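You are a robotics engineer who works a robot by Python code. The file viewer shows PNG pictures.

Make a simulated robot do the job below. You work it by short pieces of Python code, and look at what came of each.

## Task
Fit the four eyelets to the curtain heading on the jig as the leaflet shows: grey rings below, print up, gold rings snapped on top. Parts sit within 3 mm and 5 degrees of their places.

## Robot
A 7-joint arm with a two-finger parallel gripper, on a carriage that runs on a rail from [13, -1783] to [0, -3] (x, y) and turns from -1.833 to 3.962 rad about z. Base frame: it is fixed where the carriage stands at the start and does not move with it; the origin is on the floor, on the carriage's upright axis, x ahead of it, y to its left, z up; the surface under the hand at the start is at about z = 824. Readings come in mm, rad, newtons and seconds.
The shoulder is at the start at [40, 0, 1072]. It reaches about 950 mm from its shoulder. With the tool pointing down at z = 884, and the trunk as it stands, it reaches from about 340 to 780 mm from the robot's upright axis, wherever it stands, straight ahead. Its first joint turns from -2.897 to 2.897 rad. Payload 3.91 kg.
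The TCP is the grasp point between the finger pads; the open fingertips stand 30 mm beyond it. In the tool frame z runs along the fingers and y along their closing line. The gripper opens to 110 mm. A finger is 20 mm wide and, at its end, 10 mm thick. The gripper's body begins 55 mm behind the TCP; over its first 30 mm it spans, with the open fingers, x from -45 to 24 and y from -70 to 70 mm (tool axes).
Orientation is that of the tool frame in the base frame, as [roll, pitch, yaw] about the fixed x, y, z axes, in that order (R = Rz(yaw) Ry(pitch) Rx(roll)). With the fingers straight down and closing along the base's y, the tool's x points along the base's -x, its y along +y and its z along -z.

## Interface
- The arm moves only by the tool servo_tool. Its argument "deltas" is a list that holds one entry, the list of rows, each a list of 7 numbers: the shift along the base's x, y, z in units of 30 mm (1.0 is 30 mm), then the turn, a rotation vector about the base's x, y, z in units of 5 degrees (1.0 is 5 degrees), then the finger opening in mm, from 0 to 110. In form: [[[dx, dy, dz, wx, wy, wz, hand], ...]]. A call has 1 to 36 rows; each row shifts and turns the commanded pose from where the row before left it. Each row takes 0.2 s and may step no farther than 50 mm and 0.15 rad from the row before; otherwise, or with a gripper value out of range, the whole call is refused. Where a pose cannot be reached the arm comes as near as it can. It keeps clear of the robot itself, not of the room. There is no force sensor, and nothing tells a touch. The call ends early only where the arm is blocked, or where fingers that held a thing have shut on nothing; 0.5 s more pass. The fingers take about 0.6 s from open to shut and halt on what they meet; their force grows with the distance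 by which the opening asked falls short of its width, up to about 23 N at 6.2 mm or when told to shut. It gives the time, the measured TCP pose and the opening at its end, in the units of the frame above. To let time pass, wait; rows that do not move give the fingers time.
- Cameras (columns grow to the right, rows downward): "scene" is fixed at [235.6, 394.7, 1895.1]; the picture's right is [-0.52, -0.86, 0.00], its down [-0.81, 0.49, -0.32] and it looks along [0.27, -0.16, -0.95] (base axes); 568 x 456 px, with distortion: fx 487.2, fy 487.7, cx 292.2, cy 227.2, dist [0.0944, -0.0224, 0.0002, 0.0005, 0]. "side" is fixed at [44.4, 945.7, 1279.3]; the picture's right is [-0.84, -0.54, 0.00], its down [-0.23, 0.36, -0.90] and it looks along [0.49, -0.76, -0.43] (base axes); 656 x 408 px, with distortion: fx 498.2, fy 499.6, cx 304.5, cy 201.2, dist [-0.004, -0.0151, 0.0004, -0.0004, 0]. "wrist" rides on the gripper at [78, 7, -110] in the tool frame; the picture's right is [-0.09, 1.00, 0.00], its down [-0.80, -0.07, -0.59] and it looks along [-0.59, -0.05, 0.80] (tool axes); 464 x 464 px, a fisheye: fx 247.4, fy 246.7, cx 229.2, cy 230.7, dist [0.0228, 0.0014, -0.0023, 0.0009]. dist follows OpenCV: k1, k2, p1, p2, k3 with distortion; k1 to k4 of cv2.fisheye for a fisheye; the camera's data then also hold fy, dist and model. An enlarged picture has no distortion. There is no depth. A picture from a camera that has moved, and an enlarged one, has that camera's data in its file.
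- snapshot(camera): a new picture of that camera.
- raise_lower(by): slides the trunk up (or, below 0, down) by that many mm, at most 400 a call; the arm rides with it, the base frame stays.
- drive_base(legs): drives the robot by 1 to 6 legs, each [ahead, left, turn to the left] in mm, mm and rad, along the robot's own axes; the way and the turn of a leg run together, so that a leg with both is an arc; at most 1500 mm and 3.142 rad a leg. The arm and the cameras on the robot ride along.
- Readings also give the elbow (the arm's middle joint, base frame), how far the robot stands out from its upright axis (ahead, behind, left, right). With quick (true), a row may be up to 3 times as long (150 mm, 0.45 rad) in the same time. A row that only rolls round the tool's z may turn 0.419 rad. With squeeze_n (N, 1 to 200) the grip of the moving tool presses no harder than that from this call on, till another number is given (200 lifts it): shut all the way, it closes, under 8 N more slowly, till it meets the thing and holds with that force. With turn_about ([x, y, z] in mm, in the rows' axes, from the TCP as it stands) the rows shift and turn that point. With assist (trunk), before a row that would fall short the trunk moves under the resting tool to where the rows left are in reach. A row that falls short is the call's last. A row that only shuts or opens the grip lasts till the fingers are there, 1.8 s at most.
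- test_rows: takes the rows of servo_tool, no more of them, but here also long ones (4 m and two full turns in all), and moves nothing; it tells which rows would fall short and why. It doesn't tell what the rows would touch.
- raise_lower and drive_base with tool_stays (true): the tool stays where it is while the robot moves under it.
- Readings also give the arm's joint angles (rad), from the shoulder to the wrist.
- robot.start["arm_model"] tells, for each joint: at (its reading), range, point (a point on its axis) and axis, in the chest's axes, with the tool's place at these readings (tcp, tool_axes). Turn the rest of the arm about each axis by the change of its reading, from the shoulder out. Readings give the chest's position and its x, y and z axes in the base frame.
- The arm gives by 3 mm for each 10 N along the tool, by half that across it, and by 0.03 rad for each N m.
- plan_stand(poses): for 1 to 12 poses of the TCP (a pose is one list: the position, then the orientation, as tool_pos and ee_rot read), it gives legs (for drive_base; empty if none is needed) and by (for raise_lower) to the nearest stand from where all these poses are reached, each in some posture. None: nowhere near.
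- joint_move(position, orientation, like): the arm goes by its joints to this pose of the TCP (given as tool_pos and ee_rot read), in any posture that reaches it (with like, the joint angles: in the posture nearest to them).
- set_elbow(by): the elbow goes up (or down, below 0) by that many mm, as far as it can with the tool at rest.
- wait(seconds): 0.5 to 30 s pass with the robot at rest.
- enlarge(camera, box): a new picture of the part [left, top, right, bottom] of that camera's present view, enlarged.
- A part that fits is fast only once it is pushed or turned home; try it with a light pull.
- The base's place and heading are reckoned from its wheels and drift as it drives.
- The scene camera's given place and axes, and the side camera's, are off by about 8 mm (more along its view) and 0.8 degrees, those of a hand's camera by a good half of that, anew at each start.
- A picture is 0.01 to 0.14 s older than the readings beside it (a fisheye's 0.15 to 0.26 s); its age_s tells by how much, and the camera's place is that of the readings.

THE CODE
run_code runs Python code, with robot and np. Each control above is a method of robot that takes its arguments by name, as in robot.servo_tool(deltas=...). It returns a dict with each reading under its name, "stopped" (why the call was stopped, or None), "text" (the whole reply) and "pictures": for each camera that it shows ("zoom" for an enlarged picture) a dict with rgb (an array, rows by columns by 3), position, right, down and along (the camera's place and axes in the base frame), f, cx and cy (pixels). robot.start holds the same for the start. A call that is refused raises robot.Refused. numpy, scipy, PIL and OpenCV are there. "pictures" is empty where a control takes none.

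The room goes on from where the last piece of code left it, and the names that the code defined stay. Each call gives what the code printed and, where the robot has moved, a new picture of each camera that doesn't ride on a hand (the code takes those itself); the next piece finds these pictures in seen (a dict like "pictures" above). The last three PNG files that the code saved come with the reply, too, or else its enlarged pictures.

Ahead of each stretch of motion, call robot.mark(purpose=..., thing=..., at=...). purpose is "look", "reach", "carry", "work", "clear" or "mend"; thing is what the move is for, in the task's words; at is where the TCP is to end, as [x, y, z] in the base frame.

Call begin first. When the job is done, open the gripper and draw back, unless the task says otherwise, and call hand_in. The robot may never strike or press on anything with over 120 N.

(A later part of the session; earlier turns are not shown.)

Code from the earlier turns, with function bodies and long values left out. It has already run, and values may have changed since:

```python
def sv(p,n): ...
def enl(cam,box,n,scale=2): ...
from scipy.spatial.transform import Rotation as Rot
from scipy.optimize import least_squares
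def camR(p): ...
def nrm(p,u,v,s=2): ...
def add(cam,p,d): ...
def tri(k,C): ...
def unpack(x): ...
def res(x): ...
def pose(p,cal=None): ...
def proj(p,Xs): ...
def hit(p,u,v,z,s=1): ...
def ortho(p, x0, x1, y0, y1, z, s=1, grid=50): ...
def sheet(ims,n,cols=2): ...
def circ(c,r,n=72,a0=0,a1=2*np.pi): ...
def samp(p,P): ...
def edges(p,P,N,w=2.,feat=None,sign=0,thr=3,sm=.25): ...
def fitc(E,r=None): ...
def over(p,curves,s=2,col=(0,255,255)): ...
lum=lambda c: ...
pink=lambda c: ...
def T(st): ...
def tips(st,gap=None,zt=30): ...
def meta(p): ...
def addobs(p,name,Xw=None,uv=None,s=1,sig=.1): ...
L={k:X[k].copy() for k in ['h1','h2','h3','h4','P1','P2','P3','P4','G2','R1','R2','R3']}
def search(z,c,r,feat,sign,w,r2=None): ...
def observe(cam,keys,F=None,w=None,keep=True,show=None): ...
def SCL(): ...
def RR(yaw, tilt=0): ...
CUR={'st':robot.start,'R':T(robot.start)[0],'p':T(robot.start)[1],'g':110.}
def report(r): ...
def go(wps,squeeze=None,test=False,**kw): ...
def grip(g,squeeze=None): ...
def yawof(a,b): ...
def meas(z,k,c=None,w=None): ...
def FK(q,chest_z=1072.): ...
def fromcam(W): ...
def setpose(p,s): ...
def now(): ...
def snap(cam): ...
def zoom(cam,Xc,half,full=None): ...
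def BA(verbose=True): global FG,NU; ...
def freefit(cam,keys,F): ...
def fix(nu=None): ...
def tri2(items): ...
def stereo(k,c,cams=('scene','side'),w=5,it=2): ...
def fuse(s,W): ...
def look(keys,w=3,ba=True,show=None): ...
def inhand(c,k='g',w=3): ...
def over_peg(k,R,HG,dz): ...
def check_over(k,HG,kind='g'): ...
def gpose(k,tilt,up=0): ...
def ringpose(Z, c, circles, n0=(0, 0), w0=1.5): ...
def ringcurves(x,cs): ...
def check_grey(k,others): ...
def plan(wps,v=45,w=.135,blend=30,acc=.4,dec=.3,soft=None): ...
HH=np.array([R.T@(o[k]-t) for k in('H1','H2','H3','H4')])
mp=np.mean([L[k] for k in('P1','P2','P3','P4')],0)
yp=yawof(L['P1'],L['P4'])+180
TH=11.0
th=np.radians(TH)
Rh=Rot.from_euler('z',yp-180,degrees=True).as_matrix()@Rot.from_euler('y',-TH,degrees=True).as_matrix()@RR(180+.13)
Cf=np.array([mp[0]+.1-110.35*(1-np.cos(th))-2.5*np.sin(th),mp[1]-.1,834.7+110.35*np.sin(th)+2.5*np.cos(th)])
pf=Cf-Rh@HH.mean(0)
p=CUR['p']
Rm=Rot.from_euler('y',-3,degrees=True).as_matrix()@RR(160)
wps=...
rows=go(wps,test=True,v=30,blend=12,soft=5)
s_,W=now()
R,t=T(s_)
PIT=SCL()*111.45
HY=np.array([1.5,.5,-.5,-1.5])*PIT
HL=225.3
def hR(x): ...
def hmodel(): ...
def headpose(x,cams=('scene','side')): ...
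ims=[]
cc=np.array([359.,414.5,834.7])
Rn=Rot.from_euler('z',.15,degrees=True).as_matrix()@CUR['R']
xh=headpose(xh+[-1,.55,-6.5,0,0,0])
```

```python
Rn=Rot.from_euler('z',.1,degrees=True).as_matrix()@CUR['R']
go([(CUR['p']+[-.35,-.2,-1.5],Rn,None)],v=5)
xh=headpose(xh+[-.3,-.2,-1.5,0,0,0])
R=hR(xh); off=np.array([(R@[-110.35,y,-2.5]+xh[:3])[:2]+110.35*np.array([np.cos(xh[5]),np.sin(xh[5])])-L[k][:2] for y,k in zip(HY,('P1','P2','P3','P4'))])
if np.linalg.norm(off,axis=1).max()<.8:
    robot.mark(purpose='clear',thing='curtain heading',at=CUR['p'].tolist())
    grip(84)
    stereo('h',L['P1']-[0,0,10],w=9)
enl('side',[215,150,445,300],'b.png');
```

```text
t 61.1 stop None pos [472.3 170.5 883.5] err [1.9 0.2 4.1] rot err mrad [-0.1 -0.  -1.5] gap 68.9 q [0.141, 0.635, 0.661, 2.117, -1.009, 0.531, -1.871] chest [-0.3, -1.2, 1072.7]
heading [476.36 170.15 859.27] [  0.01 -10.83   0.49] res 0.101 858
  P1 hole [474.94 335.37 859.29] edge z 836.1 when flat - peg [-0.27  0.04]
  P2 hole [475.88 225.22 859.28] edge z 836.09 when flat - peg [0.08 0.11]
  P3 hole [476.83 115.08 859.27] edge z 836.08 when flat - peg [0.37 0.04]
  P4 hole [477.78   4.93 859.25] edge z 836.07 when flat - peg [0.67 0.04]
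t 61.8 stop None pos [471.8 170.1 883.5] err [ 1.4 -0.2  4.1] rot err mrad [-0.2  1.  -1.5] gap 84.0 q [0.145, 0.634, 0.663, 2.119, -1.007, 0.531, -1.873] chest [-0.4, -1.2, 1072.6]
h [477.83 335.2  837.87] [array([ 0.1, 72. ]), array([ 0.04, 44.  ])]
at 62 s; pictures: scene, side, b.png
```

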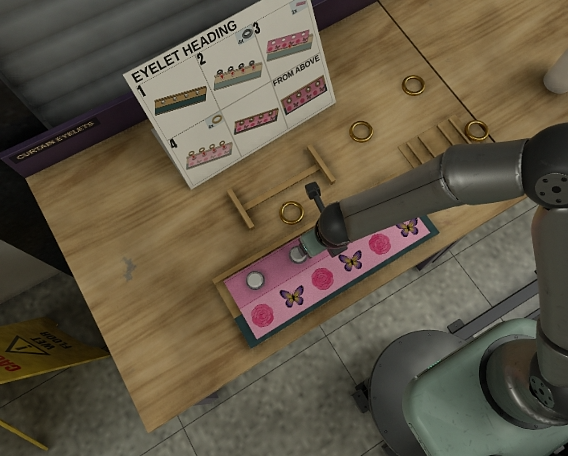

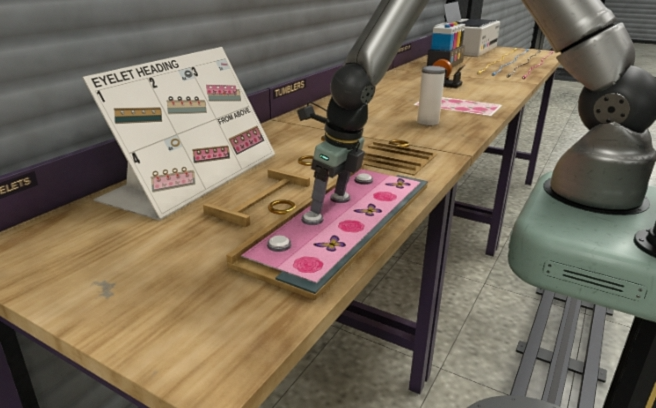

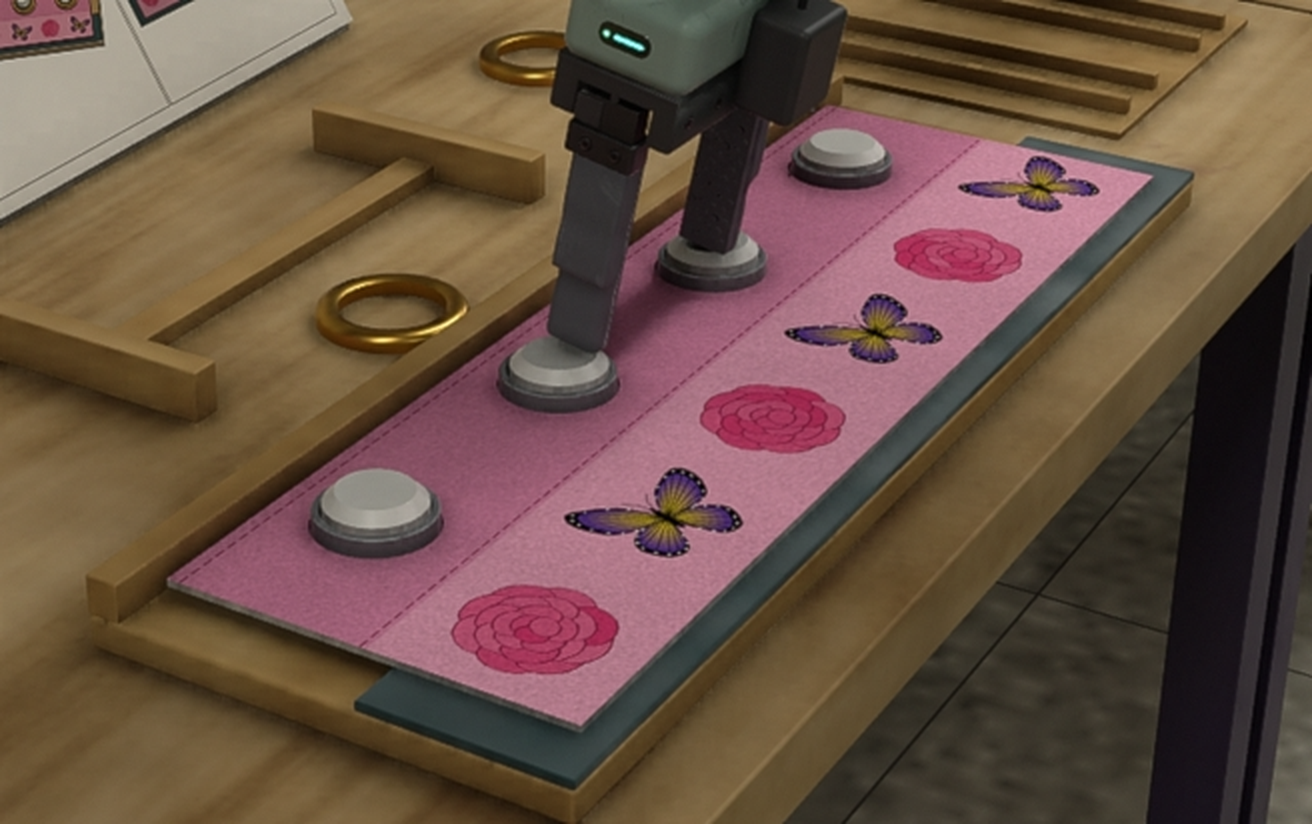

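```python
xh=headpose([478.6,170.1,837.5,0,0,.006]); XH0=xh.copy()
ZT=819.8
O0={'O4':[576,182],'O1':[671,-73],'O2':[711,-256],'O3':[526,-310]}
ims=[]
for k,c in O0.items():
    c=np.r_[c,ZT+4+(2 if k=='O3' else 0)]
    z=zoom('scene',c,45)
    for w in(4,1.5): f=fitc(edges(z,*circ(c,29),w,None,thr=6)); c[:2]=f[:2]
    f2=fitc(edges(z,*circ(c,20.5),1.5,None,thr=6)); print(k,f,f2); L[k]=c
    ims.append(over(z,[circ(c,29)[0],circ(c,20.7)[0]],1))
sheet(ims,'a.png')
z=zoom('side',L['O4'],[32,32,6]); c=L['O4']
z3=zoom('side',L['O3'],[32,32,6]); c3=L['O3']
sheet([over(z,[circ([c[0],c[1],ZT],29)[0],circ([c[0],c[1],ZT],20.7)[0],circ([c[0],c[1],ZT+8],24)[0]],1),over(z3,ringcurves(np.r_[c3,.07,0],[(29,-4),(24,4)]),1),zoom('wrist',c,35),zoom('side',L['P1']-[0,0,8],[25,25,8])],'b.png')
```

```text
heading [479.33 170.04 837.93] [ 0.   -0.06  0.43] res 0.099 825
  P1 hole [478.08 335.26 837.93] edge z 835.31 when flat - peg [ 0.44 -0.1 ]
  P2 hole [478.91 225.11 837.93] edge z 835.31 when flat - peg [ 0.67 -0.02]
  P3 hole [479.74 114.96 837.93] edge z 835.31 when flat - peg [ 0.84 -0.1 ]
  P4 hole [480.57   4.81 837.92] edge z 835.31 when flat - peg [ 1.03 -0.09]
O4 [578.443 182.871  27.825   0.162  69.   ] [577.998 182.86   20.535   0.045  72.   ]
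O1 [671.958 -73.023  27.913   0.226  69.   ] [671.677 -73.258  20.517   0.047  70.   ]
O2 [ 712.267 -256.828   27.967    0.175   72.   ] [ 712.052 -257.248   20.575    0.039   69.   ]
O3 [ 527.463 -309.566   28.612    0.446   44.   ] [ 526.84  -310.349   20.887    0.555   59.   ]
at 62 s; pictures: a.png, b.png
```

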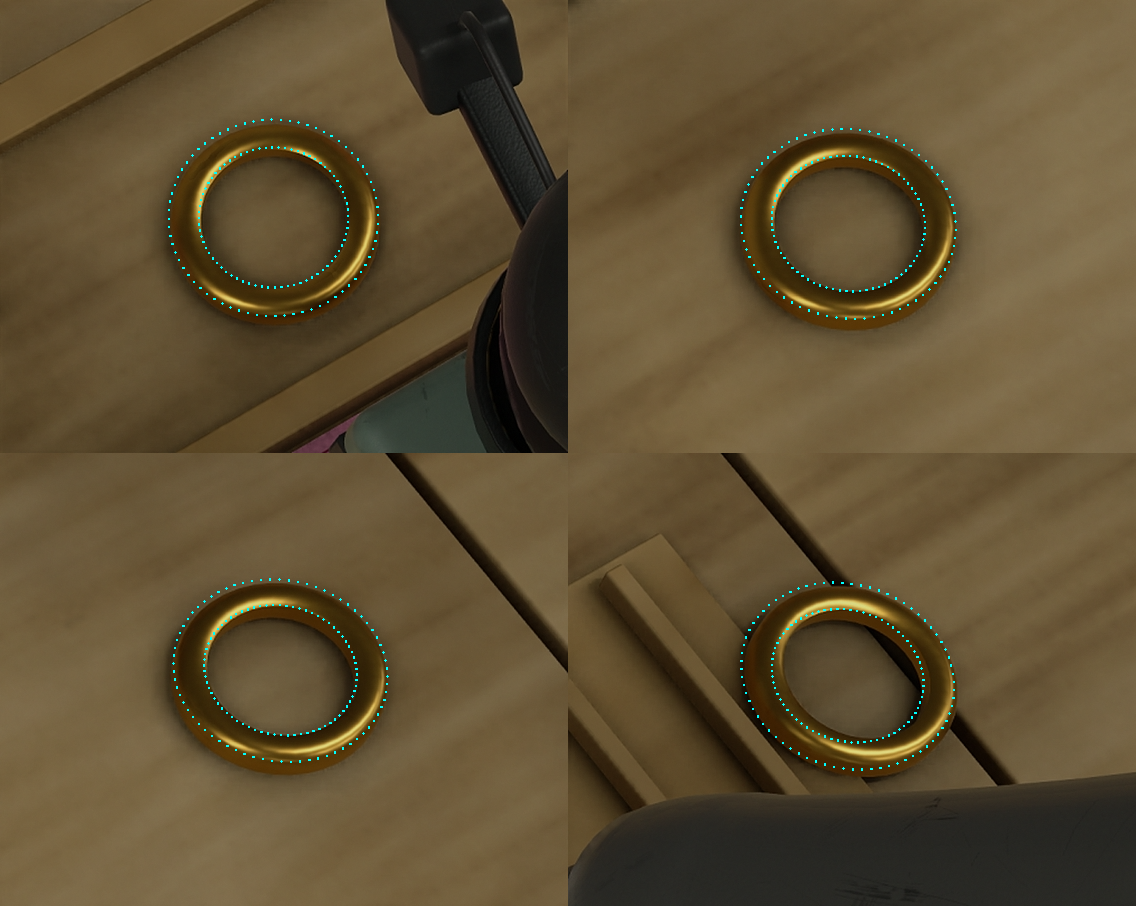

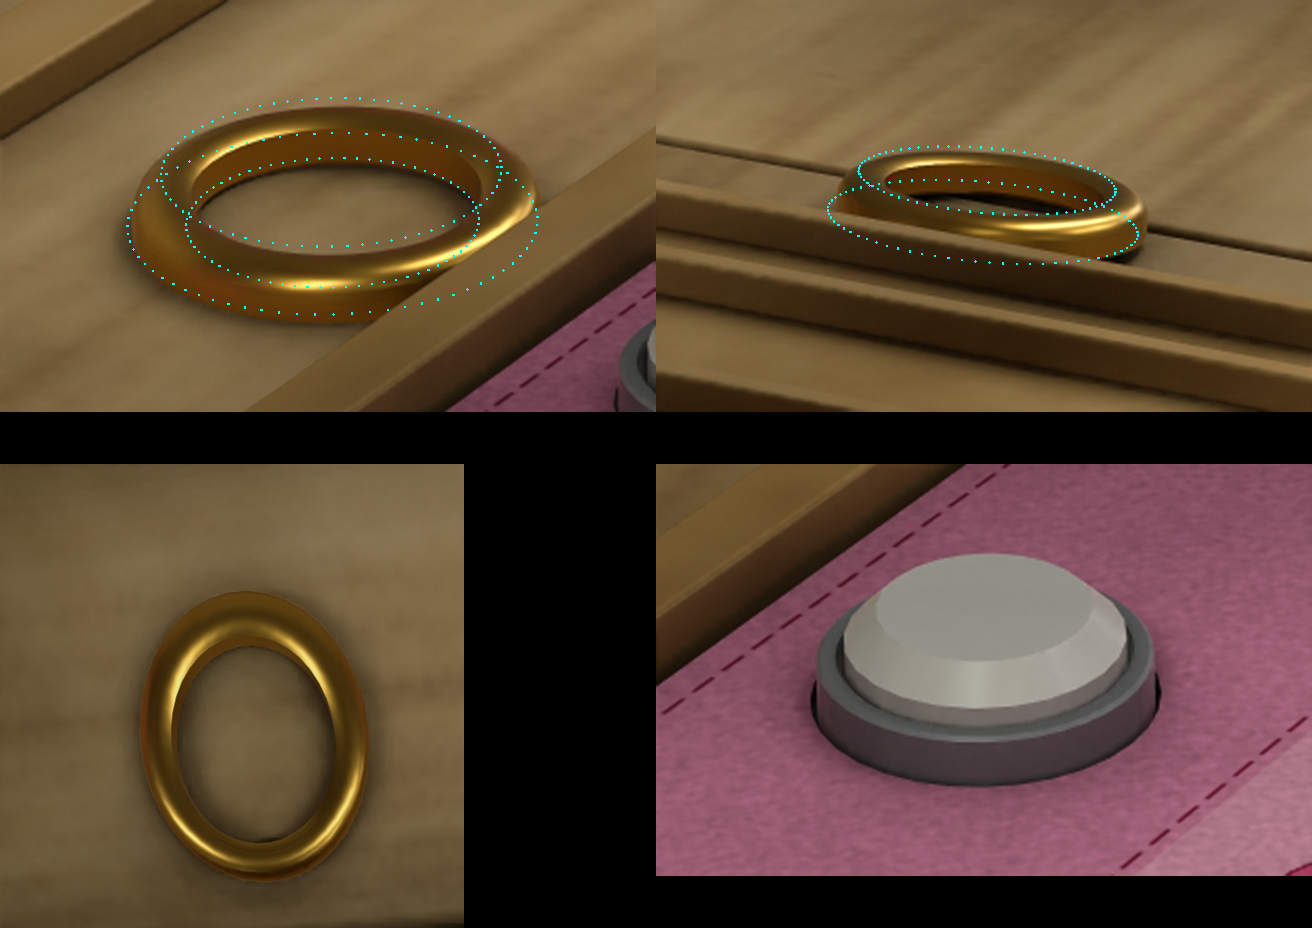

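```python
OC=[(20.55,0,lum,0)]
OX={}
for k in('O4','O1','O2','O3'):
    c=L[k]+[-1.2,1,2.5]; Z=[zoom('scene',c,36),zoom('side',c,[32,32,6])]+([zoom('wrist',c,35)] if k=='O4' else [])
    cs=[]
    for z in Z:
        f=fitc(edges(z,*circ(c,20.55),1.8,lum,0,thr=5)); print(k,z['cam'],f); cs.append((z,np.r_[f[:2],c[2]]))
    print(tri2(cs)); OX[k]=ringpose(Z if k!='O3' else Z[:1],c,OC,n0=(.07,0) if k=='O3' else (0,0))
    if k=='O4': ims=[over(z,ringcurves(OX[k],[(20.55,0),(29,-6.5),(20.55,-6.5)]),1) for z in Z]
ims.append(over(Z[0],ringcurves(OX['O3'],[(20.55,0),(29,-6.5),(20.55,-6.5)]),1))
sheet(ims,'a.png')
```

```text
O4 scene [577.237 183.358  20.476   0.072  71.   ]
O4 side [576.012 185.189  20.374   0.081  58.   ]
O4 wrist [578.472 183.29   20.499   0.046  64.   ]
[577.993 183.158 825.094]
ring pose [577.61 183.07 824.98] tilt deg [0.03 0.43] res 0.061 219
O1 scene [670.581 -72.169  20.467   0.045  65.   ]
O1 side [669.615 -70.9    20.567   0.185  33.   ]
[670.77  -72.536 825.563]
ring pose [670.82 -72.49 825.65] tilt deg [0.26 0.2 ] res 0.048 109
O2 scene [ 711.105 -255.693   20.465    0.045   60.   ]
O2 side [ 710.003 -256.435   21.495    0.561   21.   ]
[ 710.4   -255.815  826.503]
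ring pose [ 711.3  -256.07  825.76] tilt deg [0.09 0.38] res 0.046 101
O3 scene [ 526.283 -309.593   20.236    0.325   63.   ]
O3 side [ 525.407 -307.781   20.477    0.482   35.   ]
[ 526.438 -310.201  827.422]
ring pose [ 525.51 -308.53  830.97] tilt deg [4.65 0.86] res 0.064 77
at 62 s; pictures: a.png
```

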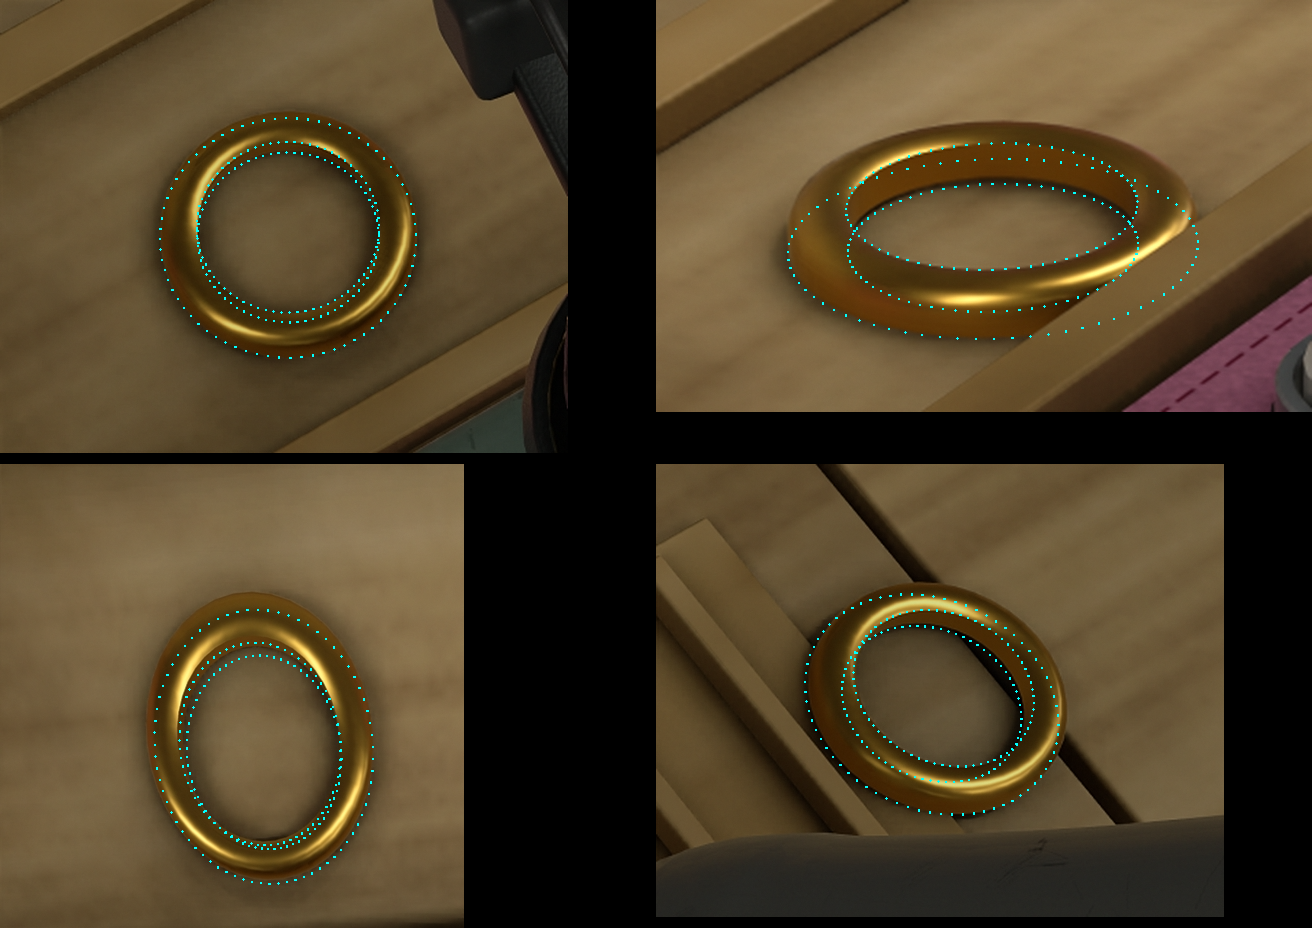

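```python
for k in('O4','O1','O2'): L[k]=np.r_[OX[k][:2],825.3]
L['O3']=np.array([526.4,-310.3,827.6]); OC=[(20.48,0,lum,0)]
o=L['O4']; p=CUR['p']
robot.mark(purpose='reach',thing='gold ring',at=[o[0],o[1],850.5])
wps=[(p+[0,0,22],None,84),([o[0]-1,o[1],p[2]+20],RR(180),72),([o[0]-1,o[1],856],None,None)]
go(wps,blend=14,soft=6)
s_,W=now(); print(s_)
Z=[zoom('wrist',o,38,W),zoom('side',o+[0,0,4],[36,42,8])]
f=fitc(edges(Z[0],*circ(o,20.48),1.8,lum,0,thr=5)); print(f)
sheet([over(z,tips(s_),1.3) for z in Z],'a.png')
def barrel(k,cam):
    z=zoom(cam,L[k]-[0,0,7],[26,26,6]); pc,f=meas(z,k)
    e=fitc(edges(z,*circ(pc-[0,0,6.5],17.65),1.,lum,1,thr=5),17.65); e2=fitc(edges(z,*circ(pc-[0,0,6.5],20.15),1.,lum,0,thr=5))
    print(k,cam,(pc-L[k])[:2].round(2),f[3:],'inner',(e[:2]-pc[:2]).round(2),e[3:],'outer',(e2[:2]-pc[:2]).round(2),e2[2:]); return z
sheet([ortho(barrel(k,'scene'),L[k][0]-25,L[k][0]+25,L[k][1]-25,L[k][1]+25,843.8,9,0) for k in('P1','P2','P3','P4')],'b.png')
```

```text
t 63.7 stop None pos [577.8 181.4 855. ] err [ 1.2 -1.7 -1. ] rot err mrad [ 1.6 -5.   0. ] gap 71.8 q [0.166, 0.96, 0.738, 1.616, -0.796, 0.885, -2.257] chest [-0.1, -1.1, 1072.6]
{'tool_pos': array([576.657, 181.963, 854.896]), 'ee_rot': array([ 3.141, -0.004,  0.002]), 'finger_gap': 71.8}
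[578.574 183.47   20.294   0.053  72.   ]
P1 scene [-0.08  0.04] [ 0.05 67.  ] inner [-0.   -0.13] [ 0.335 72.   ] outer [-0.03 -0.22] [20.217  0.118 65.   ]
P2 scene [0.03 0.09] [ 0.058 68.   ] inner [0.1  0.08] [ 0.347 72.   ] outer [0.16 0.16] [20.168  0.104 58.   ]
P3 scene [ 0.01 -0.02] [ 0.061 60.   ] inner [ 0.44 -0.6 ] [ 0.511 66.   ] outer [-0.18  0.56] [20.393  0.104 68.   ]
P4 scene [-0.02 -0.03] [ 0.042 66.   ] inner [0.02 0.13] [ 0.298 65.   ] outer [ 0.14 -0.04] [20.35  0.06 65.  ]
at 64 s; pictures: scene, side, a.png, b.png
```

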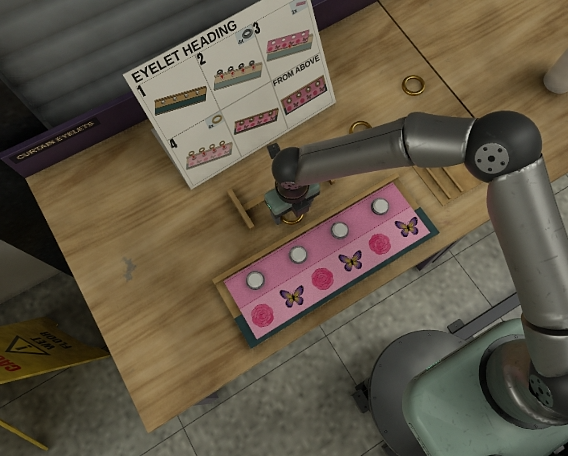

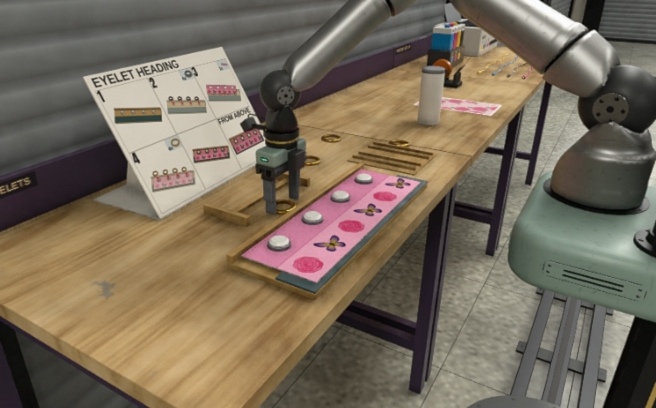

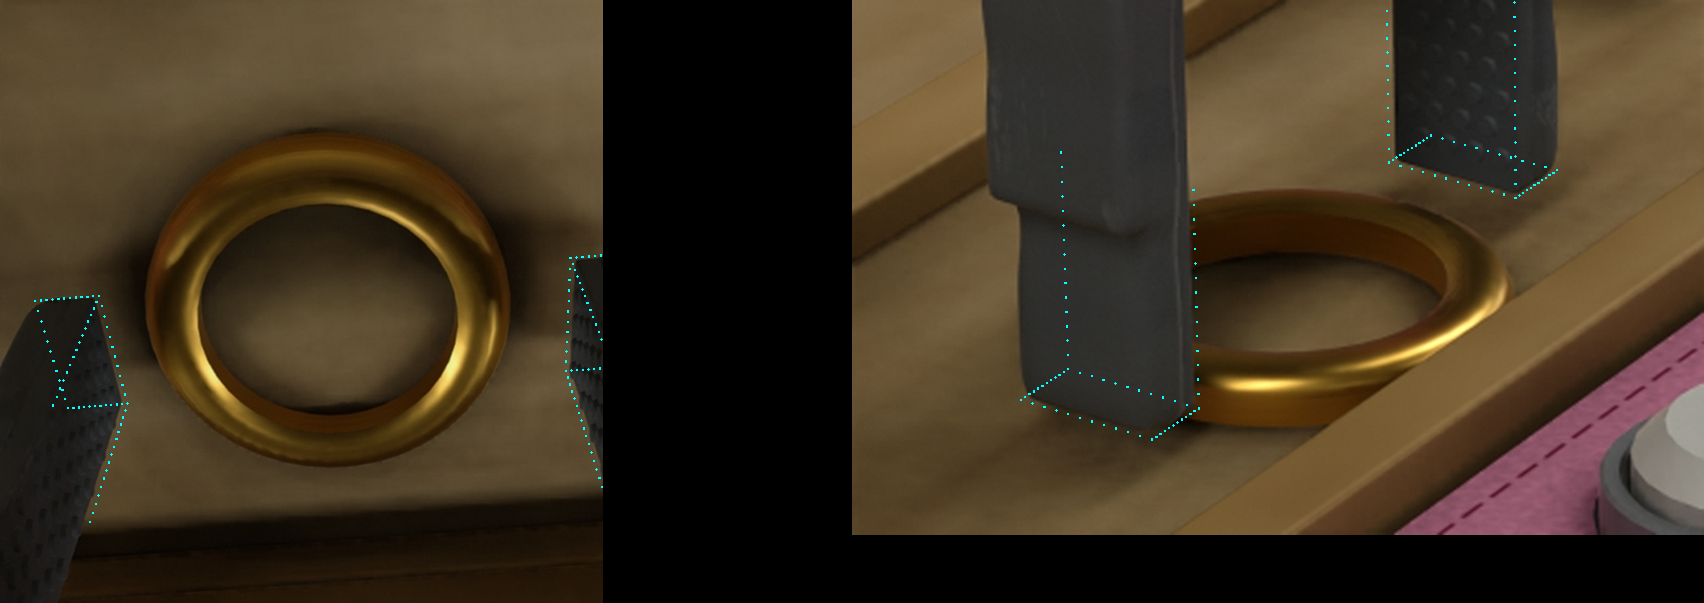

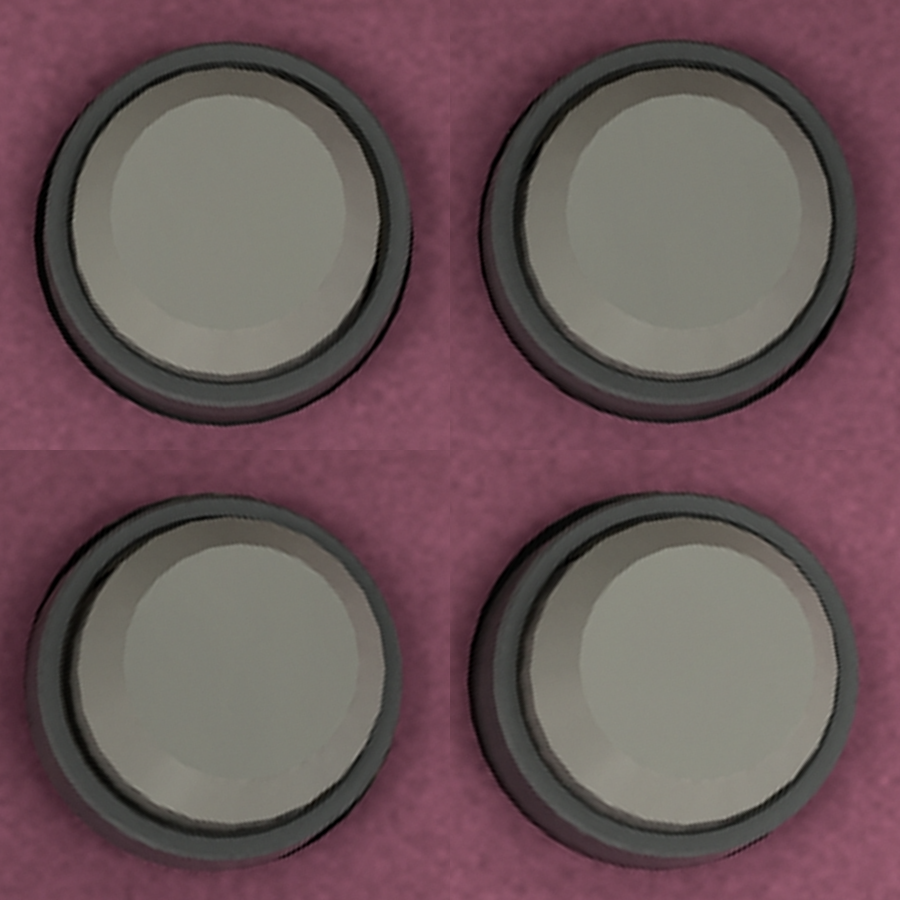

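```python
BOFF={'P1':[0,-.2],'P2':[.15,.15],'P3':[-.15,.55],'P4':[.15,0]}
go([(CUR['p']+[1,1.2,-4.4],None,66)],v=6)
grip(0,23)
assert 53<CUR['st']['finger_gap']<60
def gold_inhand(c):
    s_,W=now(); z=zoom('wrist',c,36,W); c=np.array(c,float)
    for w in(2.5,1): f=fitc(edges(z,*circ(c,20.4),w,lum,0,thr=5)); c[:2]=f[:2]
    R,t=T(s_); h=R.T@(c-t); print('tool',t.round(2),'ring',c.round(2),f[2:],'in hand',h.round(2)); return h,z,c
HO,z,c=gold_inhand(L['O4'])
def bar(k): return np.r_[L[k][:2]+BOFF[k],843.8]
pk=bar('P1')+[0,0,5.8+9]-CUR['R']@HO
robot.mark(purpose='carry',thing='gold ring',at=(pk-[0,0,15]).tolist())
p=CUR['p']
go([([p[0],p[1],pk[2]+17],None,None),(pk+[0,0,17],None,None),(pk,None,None)],blend=14,soft=5,v=40)
def check_gold(k,n='a.png'):
    s_,W=now(); R,t=T(s_); h,z,c=gold_inhand(t+R@HO)
    pc,f=meas(z,k,w=2.5); print('peg seen - map',(pc-L[k]).round(2),f[3:]); d=pc[:2]+BOFF[k]-c[:2]; print('barrel - ring (wrist)',d.round(2))
    zs=zoom('side',c-[0,0,5],[33,36,8]); zc=zoom('scene',c,36)
    x=ringpose([z,zs],c,OC); print('barrel - ring (map)',(bar(k)-x[:3]).round(2))
    sheet([over(z,[circ(c,20.4)[0],circ(pc,13)[0]],1.2),over(zs,ringcurves(x,[(20.48,0),(29,-5.8)]),1.2)],n); return d,x
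d,x=check_gold('P1')
```

```text
t 64.8 stop None pos [580.3 185.1 852.2] err [2.7 0.8 0.6] rot err mrad [ 1.6 -5.   2. ] gap 65.6 q [0.157, 0.972, 0.733, 1.604, -0.799, 0.885, -2.255] chest [-0.0, -1.1, 1072.6]
t 65.7 stop None pos [579.8 185.2 852.6] err [2.2 0.9 1. ] rot err mrad [ 1.6 -3.  -1. ] gap 56.7 q [0.159, 0.972, 0.735, 1.604, -0.798, 0.887, -2.257] chest [-0.0, -1.1, 1072.6]
tool [578.78 184.78 851.92] ring [577.35 184.9  825.3 ] [20.711  0.045 69.   ] in hand [-1.48 -0.09 26.62]
t 68.2 stop None pos [479.1 334.1 886.2] err [-0. -1.  1.] rot err mrad [ 2.6 -3.  -1. ] gap 56.7 q [-0.117, 0.888, 0.778, 1.674, -0.764, 0.908, -1.936] chest [-0.0, -1.1, 1072.5]
tool [478.93 334.19 885.59] ring [477.5  334.32 858.97] [20.725  0.065 68.   ] in hand [-1.47 -0.1  26.62]
peg seen - map [ 0.48 -0.02  0.  ] [ 0.089 67.   ]
barrel - ring (wrist) [0.63 0.81]
ring pose [478.14 334.26 859.98] tilt deg [-0.03  0.33] res 0.052 158
barrel - ring (map) [ -0.49   0.89 -16.18]
at 68 s; pictures: scene, side, a.png
```

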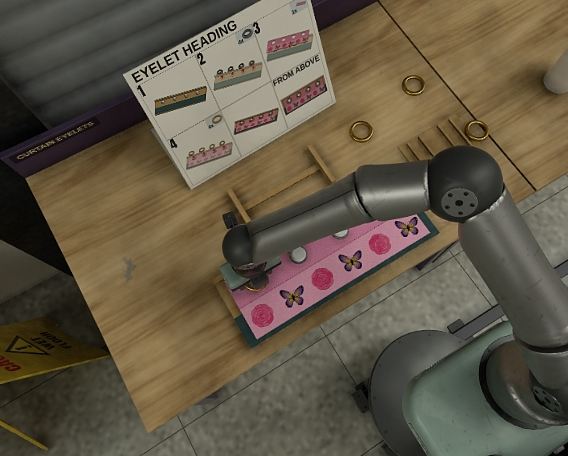

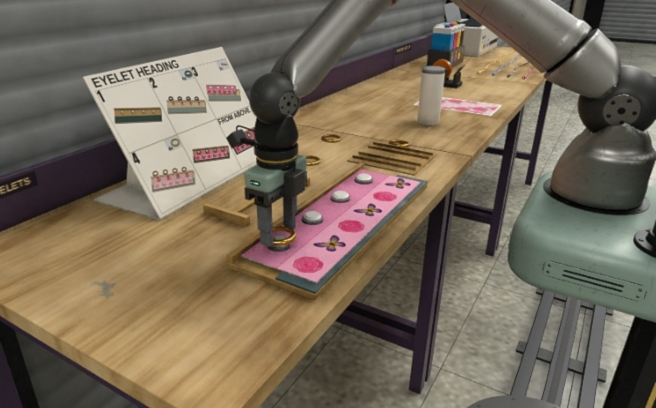

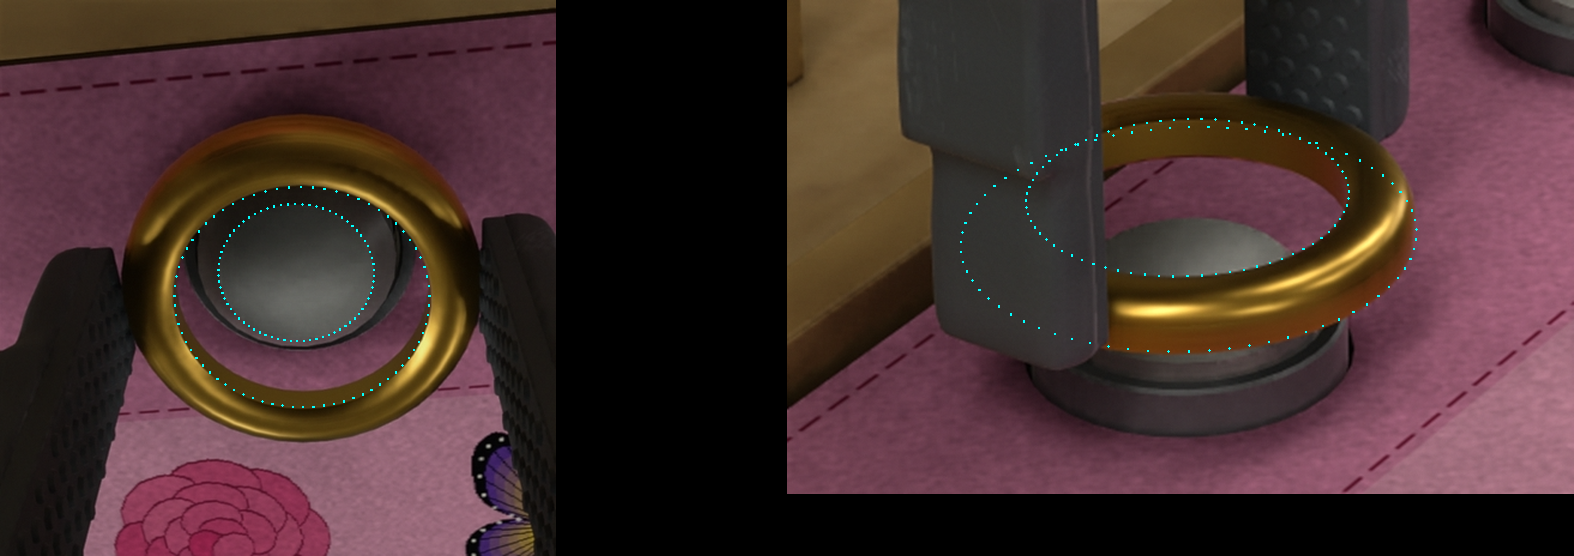

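```python
HO=HO+[.65,0,-1.1]
def rel(k,n='a.png'):
    s_,W=now(); R,t=T(s_); c=t+R@HO
    z=zoom('wrist',c,34,W); zs=zoom('side',c-[0,0,5],[33,36,8])
    pc,f=meas(z,k,w=2.5); sh=L[k]-pc; z['position']=z['position']+sh   # tie the wrist view to the peg
    x=ringpose([z,zs],c+sh,OC,w0=2); d=bar(k)-x[:3]
    print('tool',t.round(2),'peg tie',sh[:2].round(2),f[3:],'barrel - ring',d.round(2),'in hand',(R.T@(x[:3]-sh-t)).round(2))
    sheet([over(z,ringcurves(x,[(20.48,0)])+[circ(L[k],13)[0]],1.2),over(zs,[],1.2)],n); return d,x
go([(CUR['p']+[-.2,.85,-8.8],None,None)],v=7)
d,x=rel('P1')
```

```text
t 69.3 stop None pos [480.1 335.1 877.2] err [ 1.2 -0.8  0.8] rot err mrad [ 1.6 -3.  -1. ] gap 56.7 q [-0.127, 0.906, 0.766, 1.669, -0.777, 0.895, -1.93] chest [-0.0, -1.1, 1072.5]
ring pose [478.97 335.81 850.5 ] tilt deg [-0.19  0.49] res 0.059 151
tool [480.08 335.28 876.51] peg tie [-0.07  0.41] [ 0.03 54.  ] barrel - ring [-1.32 -0.65 -6.7 ] in hand [-1.1  -0.1  26.01]
at 69 s; pictures: scene, side, a.png
```

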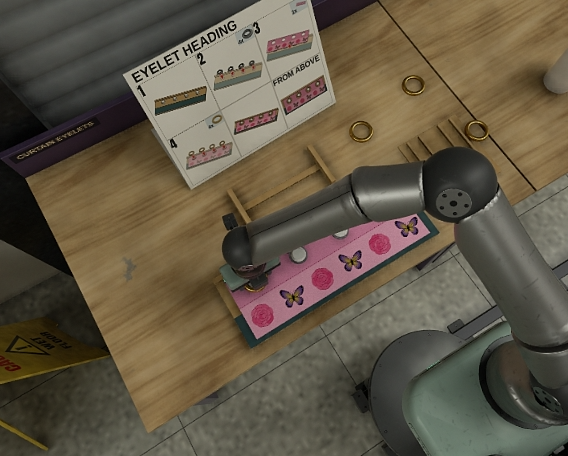

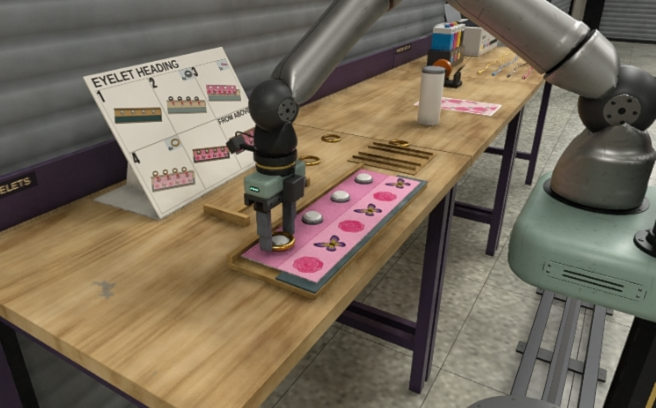

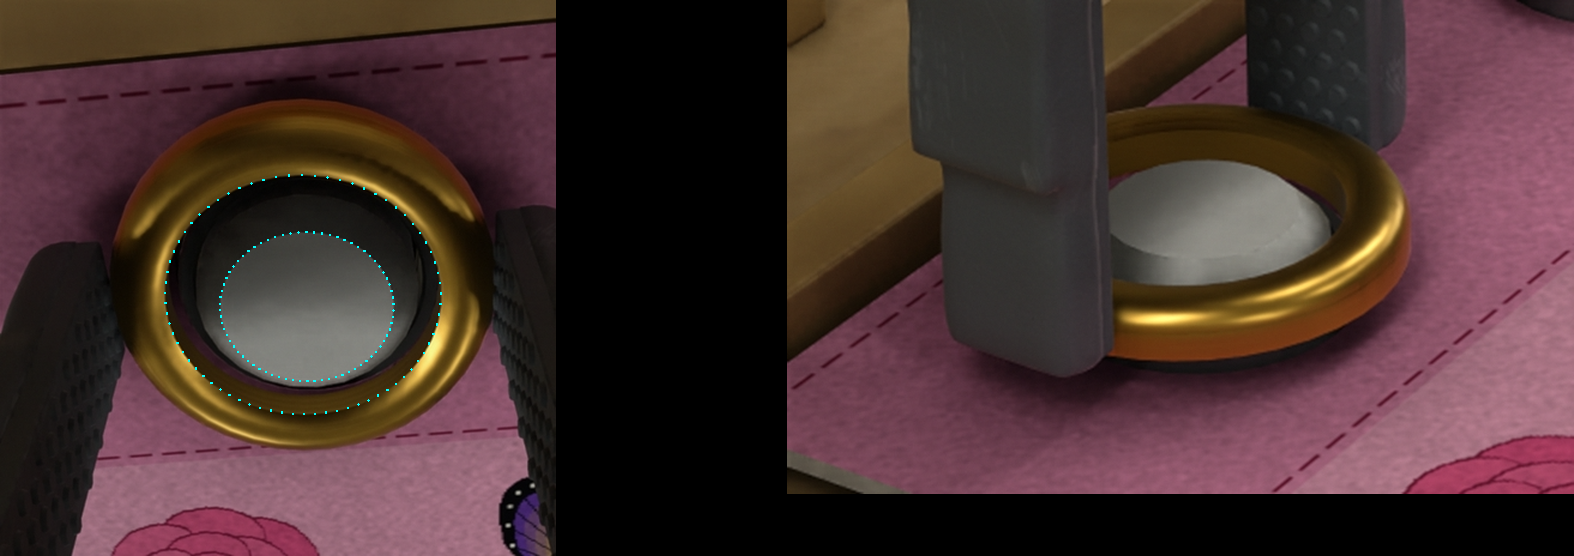

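```python
HO=np.array([-1.05,-.1,25.9])
go([(CUR['p']+[-1.3,-.65,-.4],None,None),(CUR['p']+[-1.3,-.65,-2.5],None,None)],v=3,blend=.3)
d,x=rel('P1')
```

```text
t 70.1 stop None pos [479.  333.6 874.8] err [ 1.4 -1.7  0.9] rot err mrad [ 1.6 -3.  -1. ] gap 56.7 q [-0.127, 0.908, 0.763, 1.676, -0.778, 0.887, -1.927] chest [-0.0, -1.0, 1072.5]
ring pose [477.17 334.54 847.89] tilt deg [0.34 0.97] res 0.057 140
tool [478.43 333.99 873.74] peg tie [-0.34  0.46] [ 0.088 62.   ] barrel - ring [ 0.47  0.62 -4.09] in hand [-0.96 -0.05 25.85]
at 70 s; pictures: scene, side, a.png
```

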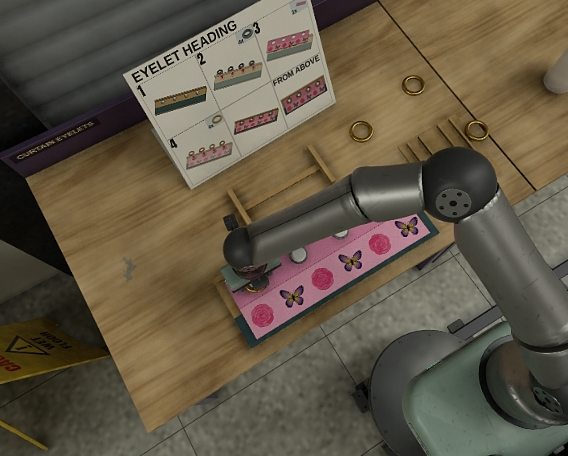

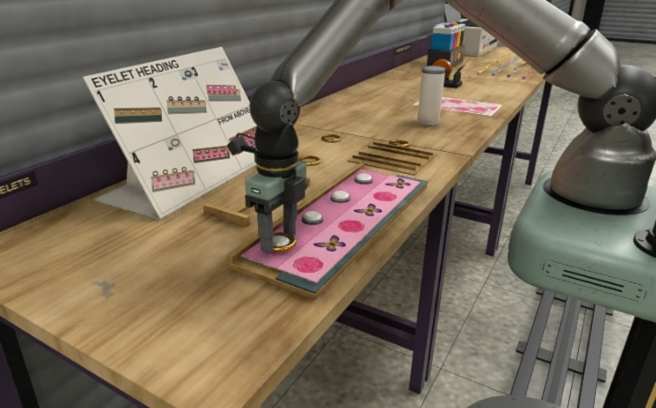

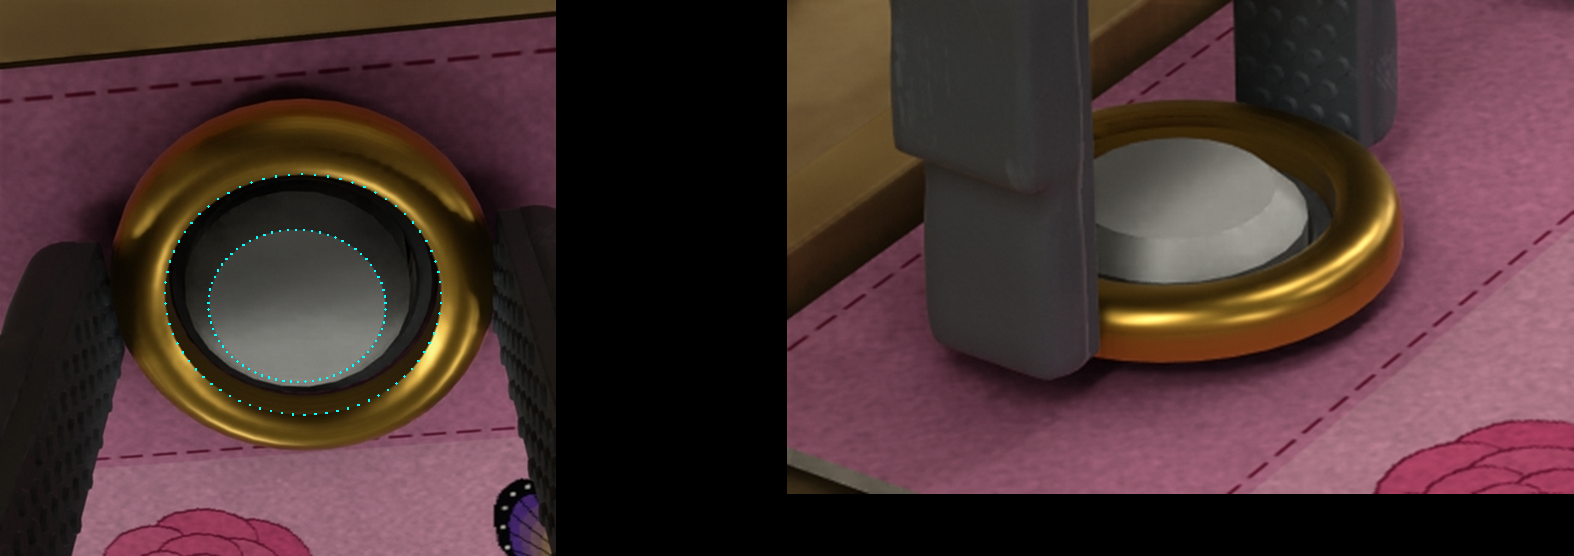

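```python
robot.mark(purpose='work',thing='gold ring (press home)',at=(CUR['p']-[0,0,4.2]).tolist())
go([(CUR['p']+[.1,.3,-10.2],None,None)],v=3)
d,x=rel('P1')
```

```text
t 71.7 stop None pos [478.5 335.4 870. ] err [ 0.8 -0.2  6.3] rot err mrad [-1.6 -5.   3. ] gap 56.8 q [-0.134, 0.915, 0.756, 1.674, -0.787, 0.88, -1.922] chest [-0.6, -1.0, 1072.6]
ring pose [478.15 335.01 843.8 ] tilt deg [ 0.64 -1.86] res 0.07 132
tool [478.29 335.47 868.98] peg tie [ 0.26 -0.61] [ 0.06 63.  ] barrel - ring [-0.51  0.15  0.  ] in hand [-0.5  -0.16 25.18]
at 72 s; pictures: scene, side, a.png
```

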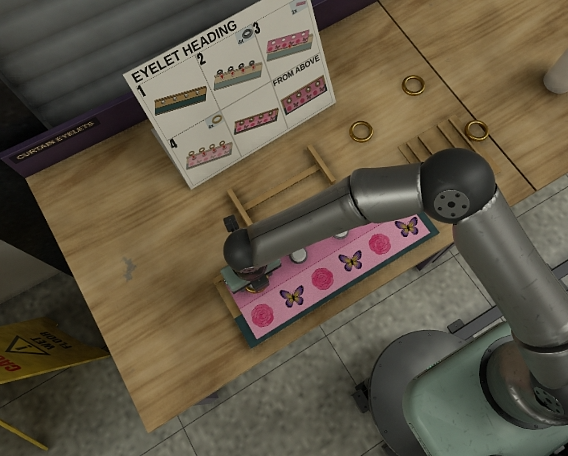

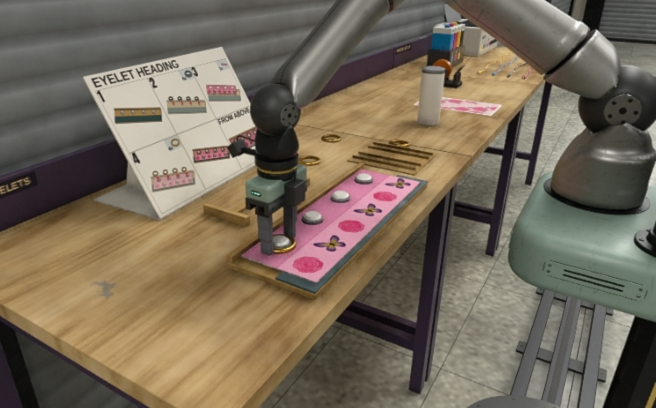

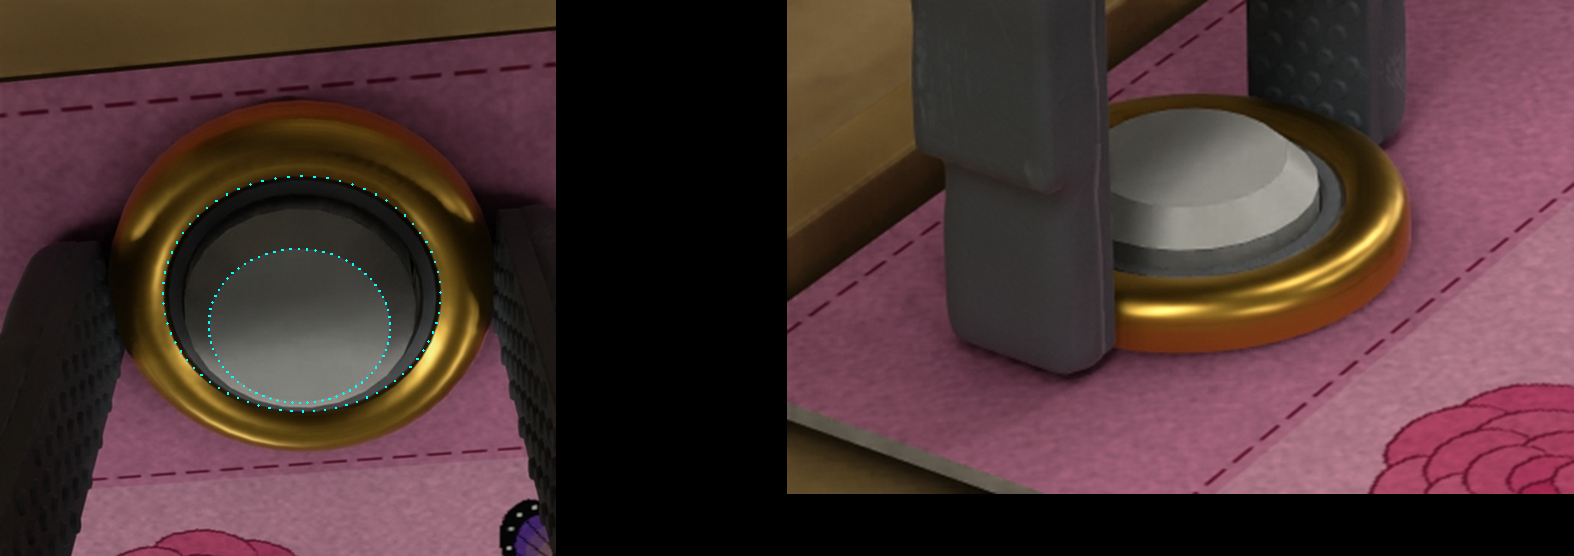

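```python
p=CUR['p']
go([(p+[0,0,-3.5],None,None)],v=3); d,x=rel('P1','b.png')
robot.mark(purpose='work',thing='gold ring (light pull)',at=(p+[0,0,8.5]).tolist())
go([(p+[0,0,8.5],None,None)],v=5)
d,x=rel('P1'); xh=headpose(XH0+[0,0,1,0,0,0])
```

```text
t 72.6 stop None pos [479.  335.8 867.7] err [1.3 0.2 7.5] rot err mrad [-1.6 -5.   4. ] gap 56.8 q [-0.136, 0.918, 0.754, 1.672, -0.789, 0.88, -1.922] chest [-0.8, -1.1, 1072.6]
ring pose [477.58 335.08 842.17] tilt deg [-0.76 -2.22] res 0.072 103
tool [478.93 335.79 868.08] peg tie [-0.14 -0.78] [ 0.065 63.   ] barrel - ring [0.06 0.07 1.63] in hand [-1.32 -0.09 25.91]
t 74.2 stop None pos [478.4 335.1 874. ] err [ 0.7 -0.5  1.8] rot err mrad [ 4.6 -3.   1. ] gap 56.8 q [-0.131, 0.909, 0.761, 1.674, -0.78, 0.881, -1.925] chest [0.4, 0.8, 1070.6]
ring pose [477.39 335.25 846.85] tilt deg [2.48 0.24] res 0.067 117
tool [477.97 335.02 872.65] peg tie [ 0.94 -0.24] [ 0.051 54.   ] barrel - ring [ 0.26 -0.09 -3.05] in hand [-1.59 -0.37 25.8 ]
heading [479.7  170.83 840.41] [0.34 0.13 0.53] res 0.054 718
  P1 hole [478.16 336.05 841.4 ] edge z 839.16 when flat - peg [0.51 0.71]
  P2 hole [479.18 225.9  840.74] edge z 838.5 when flat - peg [0.94 0.78]
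  P3 hole [480.21 115.76 840.08] edge z 837.84 when flat - peg [1.3  0.71]
  P4 hole [481.24   5.61 839.43] edge z 837.18 when flat - peg [1.68 0.72]
at 74 s; pictures: scene, side, b.png, a.png
```

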